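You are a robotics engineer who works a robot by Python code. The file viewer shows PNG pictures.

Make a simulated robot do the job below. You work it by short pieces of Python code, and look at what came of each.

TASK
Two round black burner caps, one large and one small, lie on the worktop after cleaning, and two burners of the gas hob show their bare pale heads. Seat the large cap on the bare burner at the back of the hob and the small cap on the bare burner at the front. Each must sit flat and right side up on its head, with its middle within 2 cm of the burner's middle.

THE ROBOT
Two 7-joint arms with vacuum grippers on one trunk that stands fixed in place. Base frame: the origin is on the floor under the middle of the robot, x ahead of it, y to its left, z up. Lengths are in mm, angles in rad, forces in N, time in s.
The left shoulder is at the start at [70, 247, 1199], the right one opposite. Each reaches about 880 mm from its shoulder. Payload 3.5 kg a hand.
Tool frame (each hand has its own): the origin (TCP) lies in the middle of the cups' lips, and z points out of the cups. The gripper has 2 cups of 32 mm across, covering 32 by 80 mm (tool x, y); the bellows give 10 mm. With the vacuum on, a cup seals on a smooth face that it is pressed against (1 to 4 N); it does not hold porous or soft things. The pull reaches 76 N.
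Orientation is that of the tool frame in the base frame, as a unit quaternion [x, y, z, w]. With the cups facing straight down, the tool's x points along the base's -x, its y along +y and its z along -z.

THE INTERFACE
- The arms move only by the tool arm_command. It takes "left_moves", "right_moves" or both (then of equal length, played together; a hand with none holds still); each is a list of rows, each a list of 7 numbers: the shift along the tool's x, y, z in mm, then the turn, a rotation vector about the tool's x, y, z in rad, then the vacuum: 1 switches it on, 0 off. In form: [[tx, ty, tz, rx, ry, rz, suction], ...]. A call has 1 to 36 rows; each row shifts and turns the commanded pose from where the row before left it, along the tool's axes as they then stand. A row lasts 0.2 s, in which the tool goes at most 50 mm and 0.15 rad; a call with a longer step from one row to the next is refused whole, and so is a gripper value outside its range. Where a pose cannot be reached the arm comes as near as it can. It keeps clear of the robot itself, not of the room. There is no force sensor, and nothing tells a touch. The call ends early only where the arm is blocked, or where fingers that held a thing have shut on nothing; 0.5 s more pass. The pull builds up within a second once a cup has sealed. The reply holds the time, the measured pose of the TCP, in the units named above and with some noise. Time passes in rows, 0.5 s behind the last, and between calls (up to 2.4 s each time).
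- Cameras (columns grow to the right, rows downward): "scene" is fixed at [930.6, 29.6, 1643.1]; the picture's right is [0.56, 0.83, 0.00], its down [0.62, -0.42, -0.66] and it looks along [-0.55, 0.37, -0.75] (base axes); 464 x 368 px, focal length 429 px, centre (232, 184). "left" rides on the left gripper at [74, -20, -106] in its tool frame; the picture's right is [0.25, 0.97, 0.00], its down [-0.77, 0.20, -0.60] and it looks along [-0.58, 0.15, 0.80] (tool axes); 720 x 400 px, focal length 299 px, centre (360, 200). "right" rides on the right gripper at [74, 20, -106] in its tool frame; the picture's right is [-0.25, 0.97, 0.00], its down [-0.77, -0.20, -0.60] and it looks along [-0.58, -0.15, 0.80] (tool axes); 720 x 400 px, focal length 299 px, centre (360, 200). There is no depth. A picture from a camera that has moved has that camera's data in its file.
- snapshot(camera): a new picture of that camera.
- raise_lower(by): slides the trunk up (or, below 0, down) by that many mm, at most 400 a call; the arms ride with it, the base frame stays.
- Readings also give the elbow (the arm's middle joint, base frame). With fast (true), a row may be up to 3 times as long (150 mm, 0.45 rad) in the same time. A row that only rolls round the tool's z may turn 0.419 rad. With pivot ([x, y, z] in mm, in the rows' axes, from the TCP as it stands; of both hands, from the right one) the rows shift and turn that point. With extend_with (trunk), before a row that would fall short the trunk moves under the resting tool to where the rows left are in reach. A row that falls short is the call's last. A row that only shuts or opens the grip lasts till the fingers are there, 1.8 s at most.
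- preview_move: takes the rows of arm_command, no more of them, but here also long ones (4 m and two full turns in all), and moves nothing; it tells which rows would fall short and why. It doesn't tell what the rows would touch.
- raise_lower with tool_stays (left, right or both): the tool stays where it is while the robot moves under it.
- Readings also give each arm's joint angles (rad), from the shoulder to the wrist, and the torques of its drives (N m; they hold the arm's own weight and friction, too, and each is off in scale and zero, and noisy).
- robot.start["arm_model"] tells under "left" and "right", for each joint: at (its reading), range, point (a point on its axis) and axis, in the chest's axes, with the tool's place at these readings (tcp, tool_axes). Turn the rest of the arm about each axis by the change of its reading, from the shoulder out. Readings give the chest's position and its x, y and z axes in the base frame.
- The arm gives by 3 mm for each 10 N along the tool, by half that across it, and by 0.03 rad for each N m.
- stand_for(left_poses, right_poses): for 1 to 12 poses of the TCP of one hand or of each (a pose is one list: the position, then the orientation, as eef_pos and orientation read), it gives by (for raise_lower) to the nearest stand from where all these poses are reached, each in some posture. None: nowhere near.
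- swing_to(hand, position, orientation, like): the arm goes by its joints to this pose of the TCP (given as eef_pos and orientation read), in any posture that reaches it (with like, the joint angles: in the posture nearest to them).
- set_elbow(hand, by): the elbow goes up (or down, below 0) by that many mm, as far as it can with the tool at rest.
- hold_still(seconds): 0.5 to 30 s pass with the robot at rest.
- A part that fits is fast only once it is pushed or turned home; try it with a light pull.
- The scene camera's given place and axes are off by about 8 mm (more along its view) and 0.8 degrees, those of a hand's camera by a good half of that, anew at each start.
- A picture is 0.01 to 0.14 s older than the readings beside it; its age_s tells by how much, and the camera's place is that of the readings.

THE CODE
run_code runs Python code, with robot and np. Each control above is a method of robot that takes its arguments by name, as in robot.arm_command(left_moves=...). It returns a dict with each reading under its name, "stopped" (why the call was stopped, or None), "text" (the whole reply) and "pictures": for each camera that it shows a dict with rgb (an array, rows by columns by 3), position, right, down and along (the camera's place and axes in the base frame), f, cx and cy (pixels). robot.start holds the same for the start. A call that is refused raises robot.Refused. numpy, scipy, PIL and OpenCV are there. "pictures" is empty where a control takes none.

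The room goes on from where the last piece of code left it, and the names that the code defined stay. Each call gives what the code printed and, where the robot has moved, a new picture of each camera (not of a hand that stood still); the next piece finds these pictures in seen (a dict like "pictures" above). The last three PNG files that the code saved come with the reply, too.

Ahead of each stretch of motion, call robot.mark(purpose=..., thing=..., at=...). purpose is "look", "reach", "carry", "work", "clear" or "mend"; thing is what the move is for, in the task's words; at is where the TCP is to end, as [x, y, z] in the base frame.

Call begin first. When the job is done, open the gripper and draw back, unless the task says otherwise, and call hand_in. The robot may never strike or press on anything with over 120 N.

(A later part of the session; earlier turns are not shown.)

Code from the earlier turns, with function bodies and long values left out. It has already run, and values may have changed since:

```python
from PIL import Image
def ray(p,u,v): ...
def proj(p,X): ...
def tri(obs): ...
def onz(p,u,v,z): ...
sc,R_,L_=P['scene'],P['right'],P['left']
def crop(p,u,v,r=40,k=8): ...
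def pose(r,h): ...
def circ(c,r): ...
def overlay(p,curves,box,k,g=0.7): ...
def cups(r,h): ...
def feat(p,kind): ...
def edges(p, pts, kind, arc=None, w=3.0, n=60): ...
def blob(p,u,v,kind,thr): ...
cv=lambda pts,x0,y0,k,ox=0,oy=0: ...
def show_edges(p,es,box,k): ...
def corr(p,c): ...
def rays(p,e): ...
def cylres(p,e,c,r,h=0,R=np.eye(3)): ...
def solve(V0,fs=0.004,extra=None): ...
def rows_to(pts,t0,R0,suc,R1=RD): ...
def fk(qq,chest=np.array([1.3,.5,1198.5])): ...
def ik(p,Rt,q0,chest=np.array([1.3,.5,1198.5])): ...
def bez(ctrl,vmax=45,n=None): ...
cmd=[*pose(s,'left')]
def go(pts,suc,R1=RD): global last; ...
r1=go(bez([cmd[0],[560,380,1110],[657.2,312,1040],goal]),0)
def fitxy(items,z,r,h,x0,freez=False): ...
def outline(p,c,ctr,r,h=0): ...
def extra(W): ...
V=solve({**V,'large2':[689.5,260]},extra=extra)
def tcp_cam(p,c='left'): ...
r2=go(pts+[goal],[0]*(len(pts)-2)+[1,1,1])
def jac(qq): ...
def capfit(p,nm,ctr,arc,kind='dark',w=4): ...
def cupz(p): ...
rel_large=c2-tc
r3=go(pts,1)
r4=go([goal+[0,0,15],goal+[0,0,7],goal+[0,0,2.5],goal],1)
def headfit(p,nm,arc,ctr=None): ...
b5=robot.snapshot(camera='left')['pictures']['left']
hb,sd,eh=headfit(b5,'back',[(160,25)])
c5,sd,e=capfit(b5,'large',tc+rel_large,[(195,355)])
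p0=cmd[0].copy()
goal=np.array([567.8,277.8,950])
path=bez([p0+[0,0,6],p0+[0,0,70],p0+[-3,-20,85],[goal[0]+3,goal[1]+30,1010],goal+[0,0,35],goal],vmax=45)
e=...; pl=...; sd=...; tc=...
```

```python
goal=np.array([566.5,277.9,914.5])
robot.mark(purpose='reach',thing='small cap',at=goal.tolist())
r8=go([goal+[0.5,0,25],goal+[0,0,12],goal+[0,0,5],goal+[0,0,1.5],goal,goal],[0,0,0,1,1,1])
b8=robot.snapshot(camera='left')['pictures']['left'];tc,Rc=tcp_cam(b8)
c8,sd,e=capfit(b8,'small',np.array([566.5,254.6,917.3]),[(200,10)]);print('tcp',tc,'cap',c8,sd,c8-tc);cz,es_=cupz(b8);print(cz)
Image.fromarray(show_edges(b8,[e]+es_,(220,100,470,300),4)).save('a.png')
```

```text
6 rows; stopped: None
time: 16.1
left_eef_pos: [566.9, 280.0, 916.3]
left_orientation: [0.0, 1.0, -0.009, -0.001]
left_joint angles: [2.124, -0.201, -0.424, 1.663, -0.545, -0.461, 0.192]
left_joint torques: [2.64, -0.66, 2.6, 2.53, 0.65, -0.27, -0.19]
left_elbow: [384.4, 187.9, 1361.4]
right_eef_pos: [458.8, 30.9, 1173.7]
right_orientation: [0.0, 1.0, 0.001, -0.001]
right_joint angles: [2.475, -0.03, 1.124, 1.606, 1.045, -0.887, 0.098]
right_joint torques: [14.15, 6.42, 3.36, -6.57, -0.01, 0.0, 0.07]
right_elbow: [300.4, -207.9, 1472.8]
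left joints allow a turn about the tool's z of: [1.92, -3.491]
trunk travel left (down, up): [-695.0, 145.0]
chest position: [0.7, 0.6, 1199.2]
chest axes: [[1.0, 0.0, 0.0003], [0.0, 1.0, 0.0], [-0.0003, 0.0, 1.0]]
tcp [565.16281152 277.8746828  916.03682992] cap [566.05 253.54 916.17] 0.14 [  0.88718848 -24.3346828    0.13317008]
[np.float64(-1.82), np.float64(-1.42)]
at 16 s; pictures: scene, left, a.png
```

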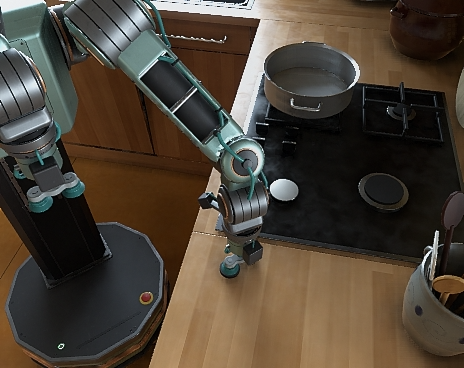

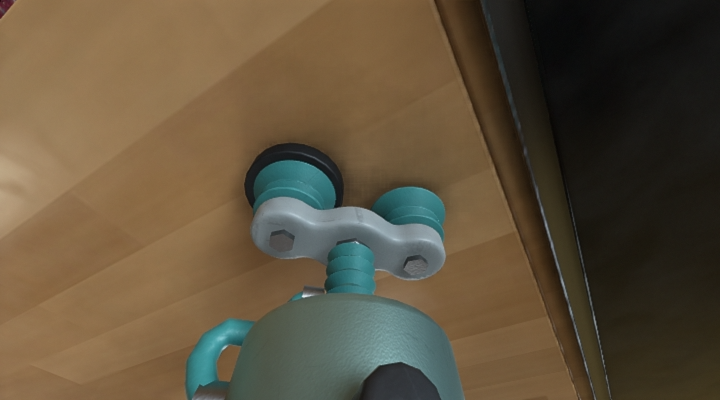

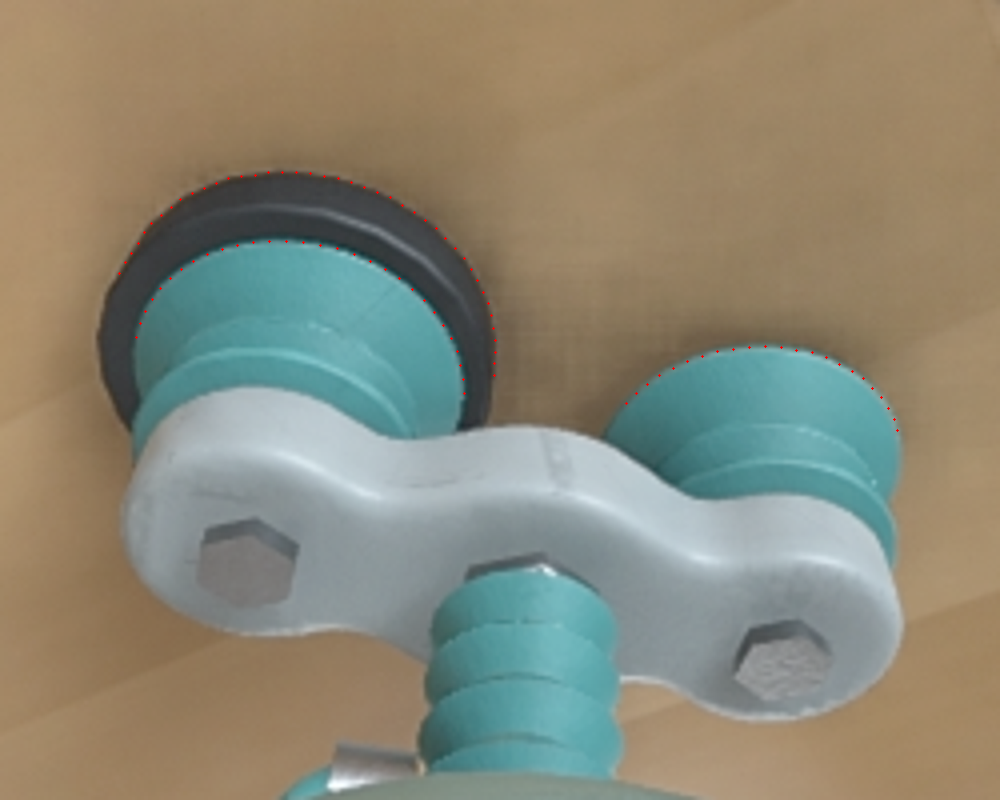

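```python
rel_small=c8-tc
goal=np.array([475.3,483.0,957])
pts=bez([cmd[0],cmd[0]+[0,0,60],cmd[0]+[-5,10,80],[goal[0]+10,goal[1]-25,995],goal+[0,0,28],goal],vmax=42)
print(np.round(pts,1))
robot.mark(purpose='carry',thing='small cap',at=[475.3,483,936])
r9=go(pts,1)
b9=robot.snapshot(camera='left')['pictures']['left'];tc,Rc=tcp_cam(b9);print(tc)
hb,sd,eh=headfit(b9,'front',[(165,20)]);print('head',hb,sd,len(eh),fitxy([('left',b9,eh)],930.2,V['front'][3],0,hb[:2]))
c9,sd,e=capfit(b9,'small',tc+rel_small,[(200,10)]);print('cap',c9,sd,c9-tc);cz,es_=cupz(b9);print(cz)
Image.fromarray(show_edges(b9,[e,eh]+es_,(200,60,470,300),4)).save('a.png')
```

```text
[[566.4 278.1 924.1]
 [564.5 282.2 946.9]
 [553.5 306.5 971.4]
 [538.9 338.9 981.8]
 [523.9 372.6 986.2]
 [508.8 406.5 987.1]
 [493.8 440.3 984.6]
 [481.3 468.9 977.2]
 [475.7 482.  964.3]
 [475.3 483.  957. ]]
10 rows; stopped: None
time: 18.7
left_eef_pos: [475.2, 482.2, 956.6]
left_orientation: [-0.001, 1.0, -0.008, 0.002]
left_joint angles: [2.21, 0.098, -0.768, 1.798, -0.628, -0.456, -0.276]
left_joint torques: [4.23, -1.15, 1.28, 1.18, 0.61, 0.15, -0.1]
left_elbow: [370.6, 302.5, 1391.4]
right_eef_pos: [459.1, 31.1, 1173.6]
right_orientation: [0.0, 1.0, 0.001, -0.001]
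right_joint angles: [2.475, -0.03, 1.124, 1.606, 1.045, -0.887, 0.098]
right_joint torques: [14.93, 6.48, 4.13, -7.06, 0.08, -0.03, 0.1]
right_elbow: [300.4, -207.9, 1472.8]
left joints allow a turn about the tool's z of: [2.967, -3.665]
trunk travel left (down, up): [-695.0, 145.0]
chest position: [1.1, 0.8, 1199.1]
chest axes: [[1.0, 0.0, 0.0], [0.0, 1.0, -0.0002], [0.0, 0.0002, 1.0]]
[476.18221701 482.17462823 958.02271806]
head [476.1  458.91 929.52] 0.37 53 (array([475.89, 459.02]), np.float64(0.4))
cap [476.9  457.88 958.16] 0.32 [  0.71778298 -24.29462823   0.13728194]
[np.float64(-1.59), np.float64(-1.01)]
at 19 s; pictures: scene, left, a.png
```

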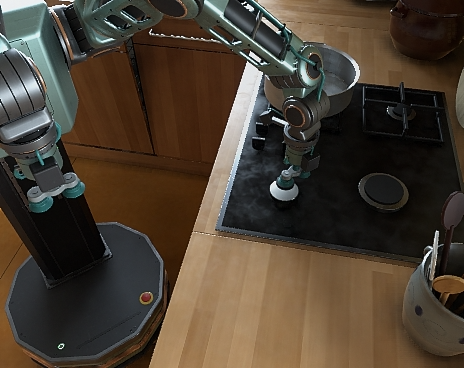

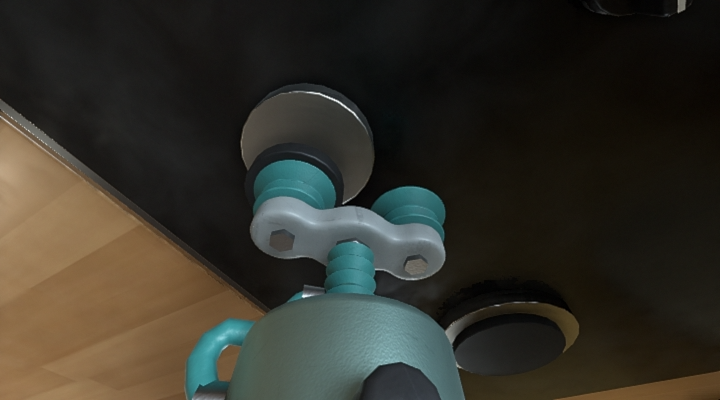

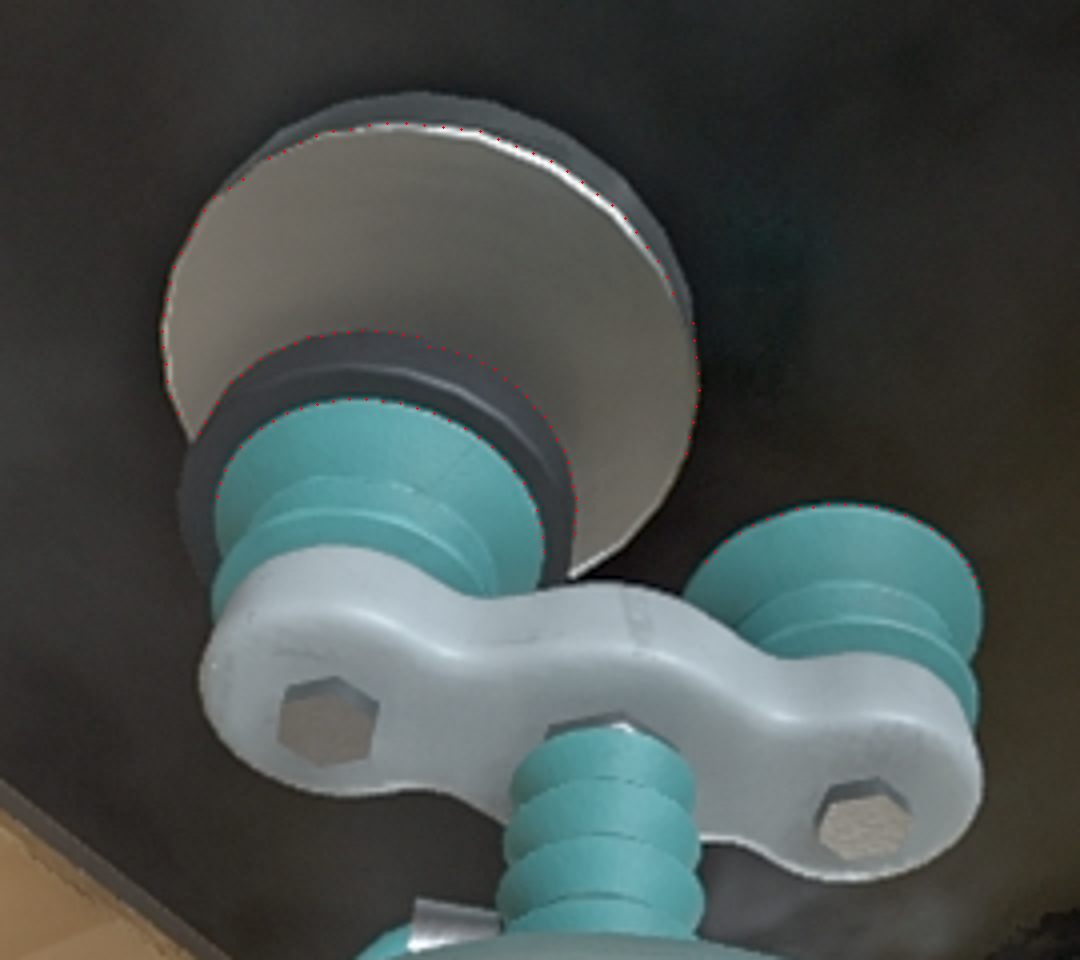

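```python
goal=cmd[0]+[-0.6,0.8,-23]
robot.mark(purpose='carry',thing='small cap',at=goal.round(1).tolist())
r10=go([goal+[0,0,15],goal+[0,0,7],goal+[0,0,2.5],goal],1)
b10=robot.snapshot(camera='left')['pictures']['left'];tc,Rc=tcp_cam(b10);print(tc)
hb,sd,eh=headfit(b10,'front',[(165,10)]);print('head',hb,sd,len(eh))
c10,sd,e=capfit(b10,'small',tc+rel_small,[(200,10)]);print('cap',c10,sd,c10-tc,'gap',c10[2]-V['h'][0]-hb[2]);cz,es_=cupz(b10);print(cz)
Image.fromarray(show_edges(b10,[e,eh]+es_,(190,80,470,300),4)).save('a.png')
```

```text
4 rows; stopped: None
time: 19.7
left_eef_pos: [474.3, 484.7, 936.3]
left_orientation: [0.0, 1.0, -0.002, 0.0]
left_joint angles: [2.162, 0.108, -0.75, 1.785, -0.613, -0.417, -0.276]
left_joint torques: [2.13, 0.48, 3.67, 2.62, 0.57, 0.1, -0.15]
left_elbow: [372.9, 306.0, 1377.8]
right_eef_pos: [456.8, 29.6, 1174.5]
right_orientation: [0.0, 1.0, 0.002, -0.001]
right_joint angles: [2.475, -0.03, 1.124, 1.606, 1.045, -0.887, 0.099]
right_joint torques: [13.53, 6.9, 3.81, -6.63, -0.07, 0.06, 0.09]
right_elbow: [300.4, -207.9, 1472.8]
left joints allow a turn about the tool's z of: [2.967, -3.665]
trunk travel left (down, up): [-695.0, 145.0]
chest position: [-0.6, -0.6, 1199.5]
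chest axes: [[1.0, 0.0, 0.0005], [0.0, 1.0, 0.0007], [-0.0005, -0.0007, 1.0]]
[473.22532882 483.27752828 936.57041153]
head [473.81 458.62 928.83] 0.4 52
cap [473.91 459.   936.4 ] 0.14 [  0.68467118 -24.27752828  -0.17041153] gap 1.4053620102928335
[np.float64(-1.7), np.float64(-1.0)]
at 20 s; pictures: scene, left, a.png
```

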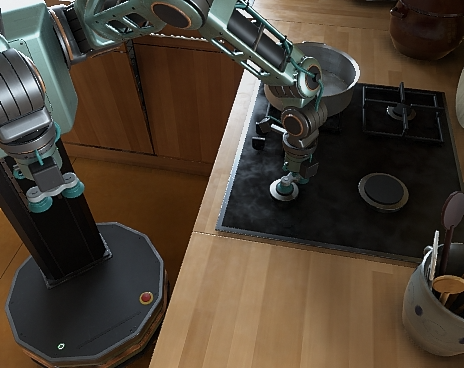

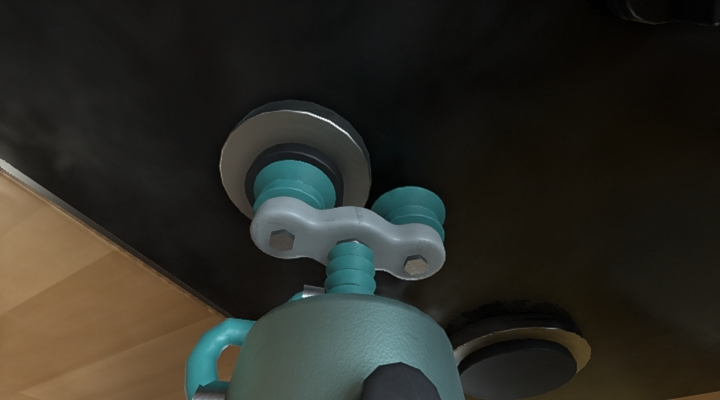

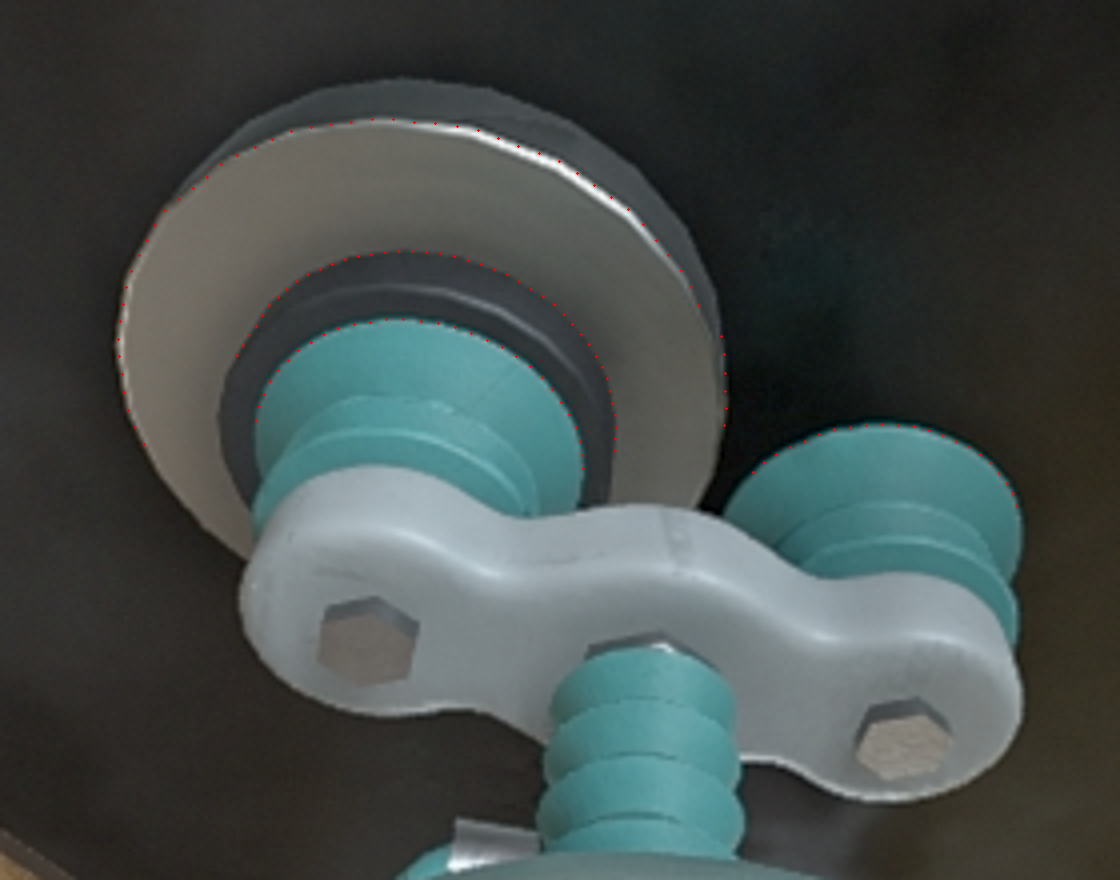

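```python
p0=cmd[0].copy();goal=np.array([465,460,1110.])
robot.mark(purpose='clear',thing='small cap',at=goal.tolist())
r11=go([p0,p0+[0,0,2],p0+[0,0,6]]+bez([p0+[0,0,6],p0+[0,0,90],goal]),0)
a=robot.snapshot(camera='scene')['pictures']['scene'];b=robot.snapshot(camera='left')['pictures']['left']
Image.fromarray(show_edges(a,[],(250,150,430,230),8)).save('a.png')
Image.fromarray(show_edges(b,[],(260,40,560,280),4)).save('b.png')
```

```text
10 rows; stopped: None
time: 22.5
left_eef_pos: [463.0, 461.9, 1109.9]
left_orientation: [0.0, 1.0, -0.002, 0.0]
left_joint angles: [2.531, -0.031, -0.845, 1.845, -0.67, -0.763, -0.237]
left_joint torques: [12.12, -4.64, -3.81, -6.84, -0.04, -0.17, -0.11]
left_elbow: [294.1, 258.3, 1481.1]
right_eef_pos: [457.9, 31.6, 1173.5]
right_orientation: [0.0, 1.0, 0.001, -0.002]
right_joint angles: [2.475, -0.03, 1.124, 1.606, 1.045, -0.887, 0.098]
right_joint torques: [14.16, 7.38, 3.92, -6.81, 0.04, 0.05, 0.15]
right_elbow: [300.4, -207.9, 1472.8]
left joints allow a turn about the tool's z of: [2.967, -3.665]
trunk travel left (down, up): [-695.0, 145.0]
chest position: [-0.9, 0.1, 1198.4]
chest axes: [[1.0, 0.0, -0.0001], [0.0, 1.0, -0.0001], [0.0001, 0.0001, 1.0]]
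at 23 s; pictures: scene, left, a.png, b.png
```

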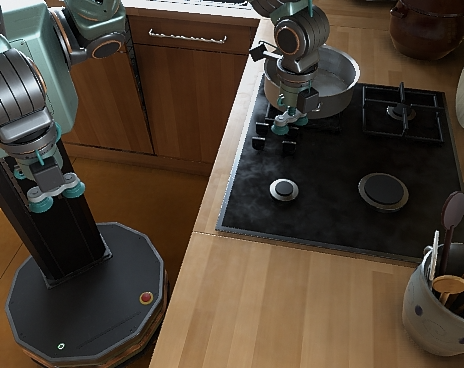

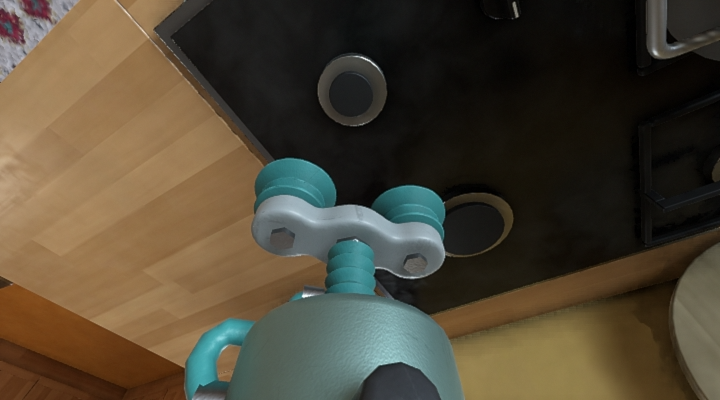

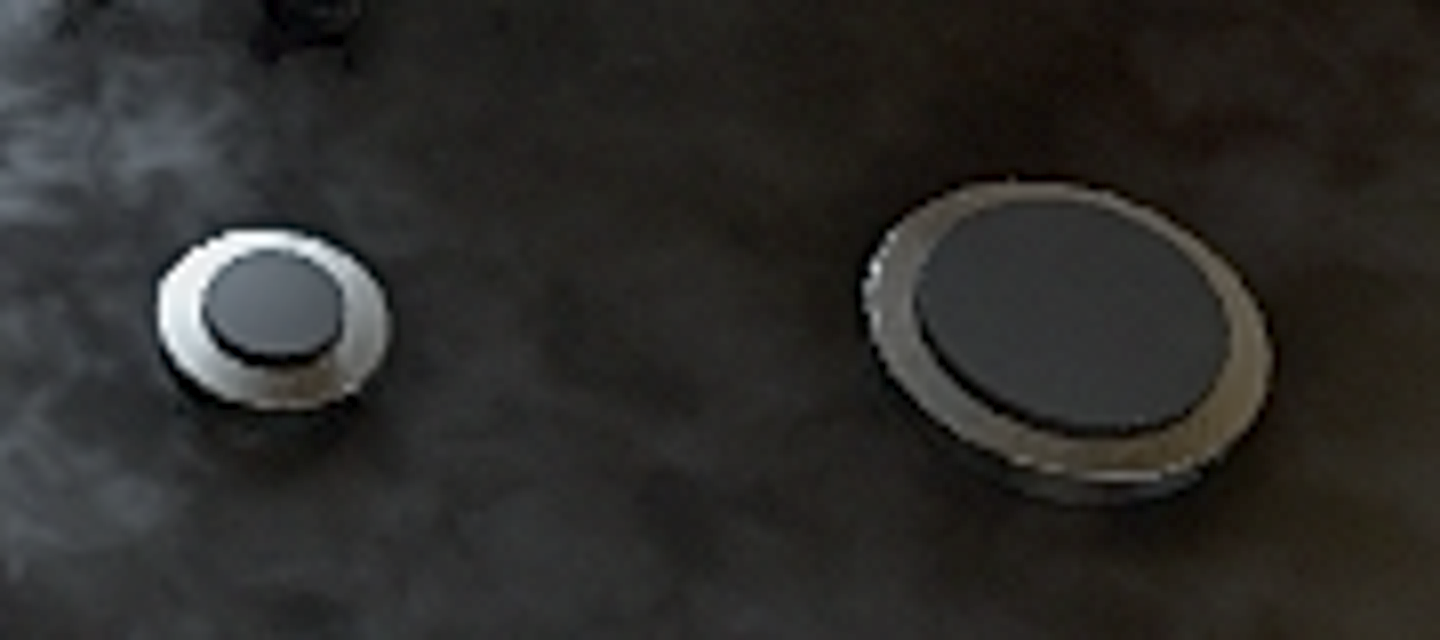

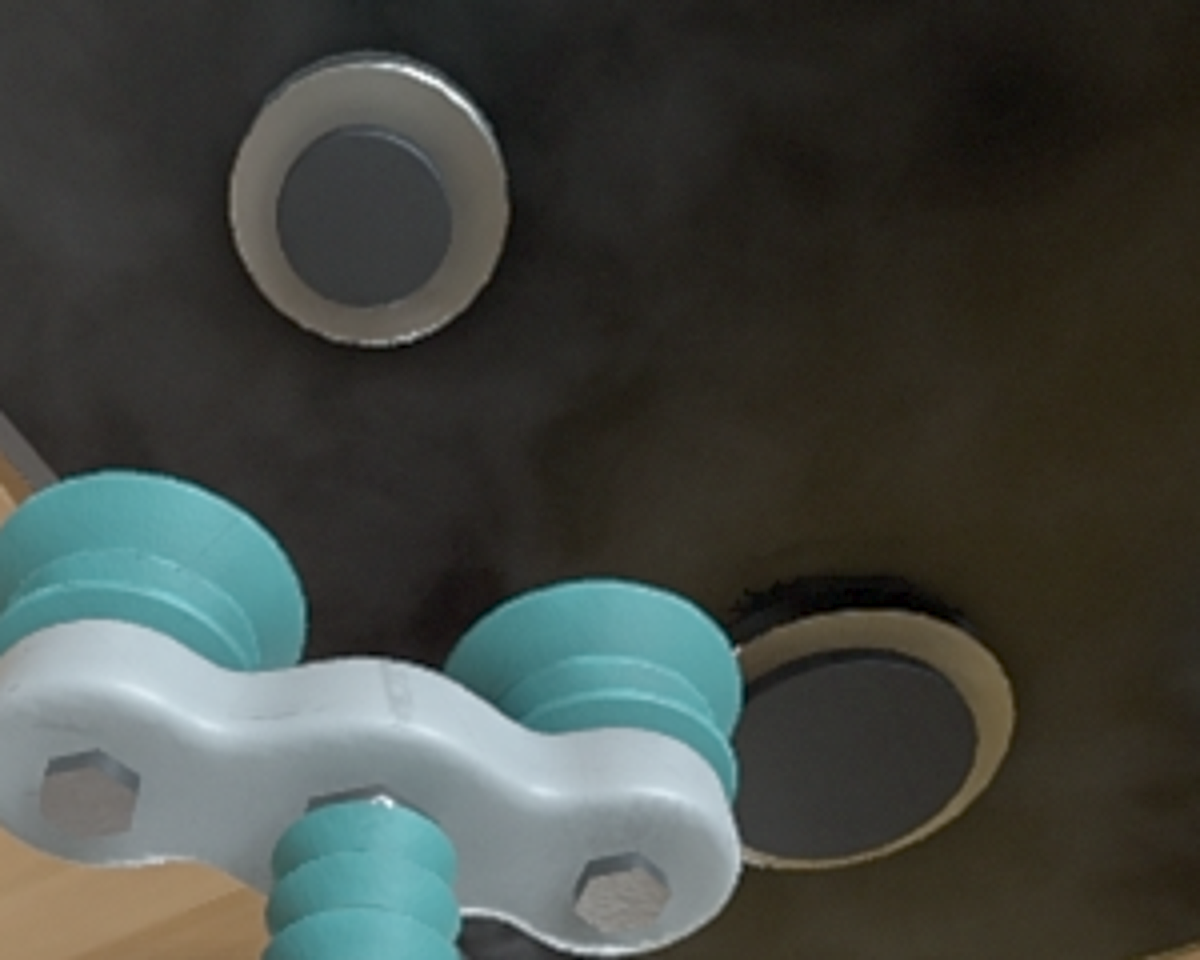

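```python
a=robot.snapshot(camera='scene')['pictures']['scene']
for nm,hd in(('large','back'),('small','front')):
    h=V['h'][int(nm=='large')];ctr=V[hd][:3]+[0,0,h]
    e=edges(a,outline(a,'scene',ctr,V[nm][2],h),'dark',w=1.8)
    xy,sd=fitxy([('scene',a,e)],ctr[2],V[nm][2],h,ctr[:2]);print(nm,xy,sd,'offset mm',np.linalg.norm(xy-V[hd][:2]).round(1))
Image.fromarray(np.hstack([show_edges(sc,[],(200,0,464,368),3),show_edges(a,[],(200,0,464,368),3)])).save('a.png')
```

```text
large [600.78 640.03] 0.16 offset mm 0.3
small [476.48 459.28] 0.13 offset mm 0.1
at 23 s; pictures: a.png
```

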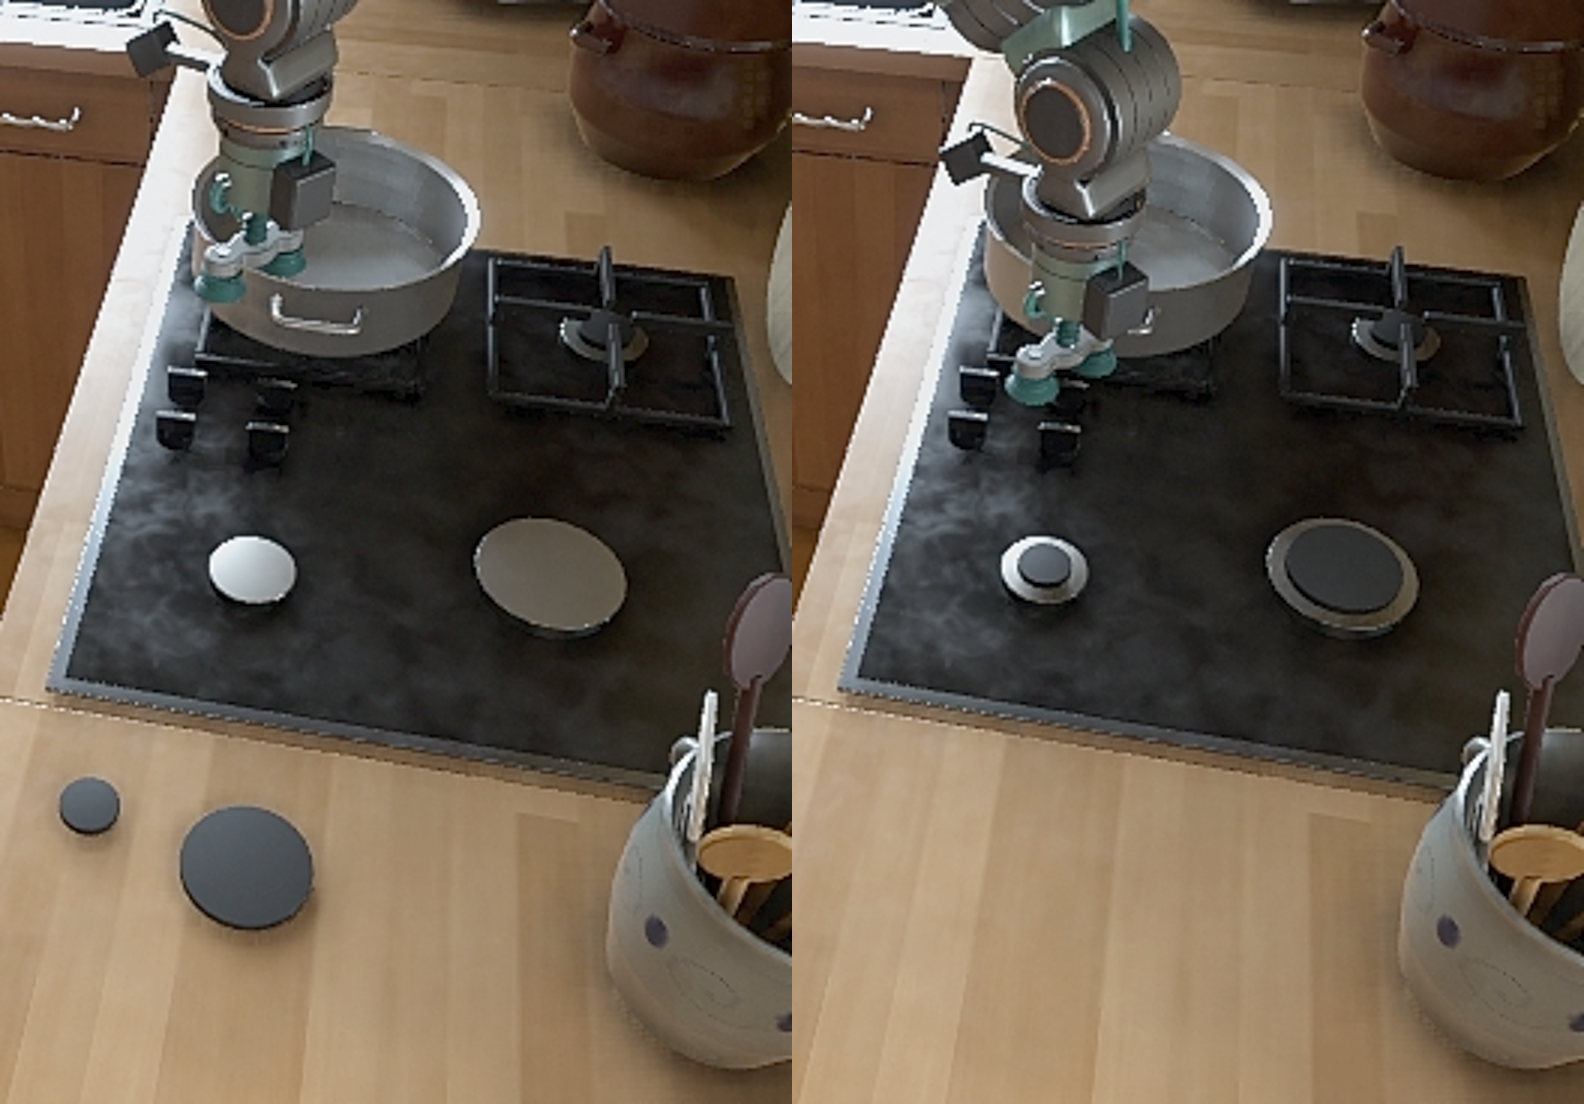

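Request:
hand_in()

```text
Handed in.
```

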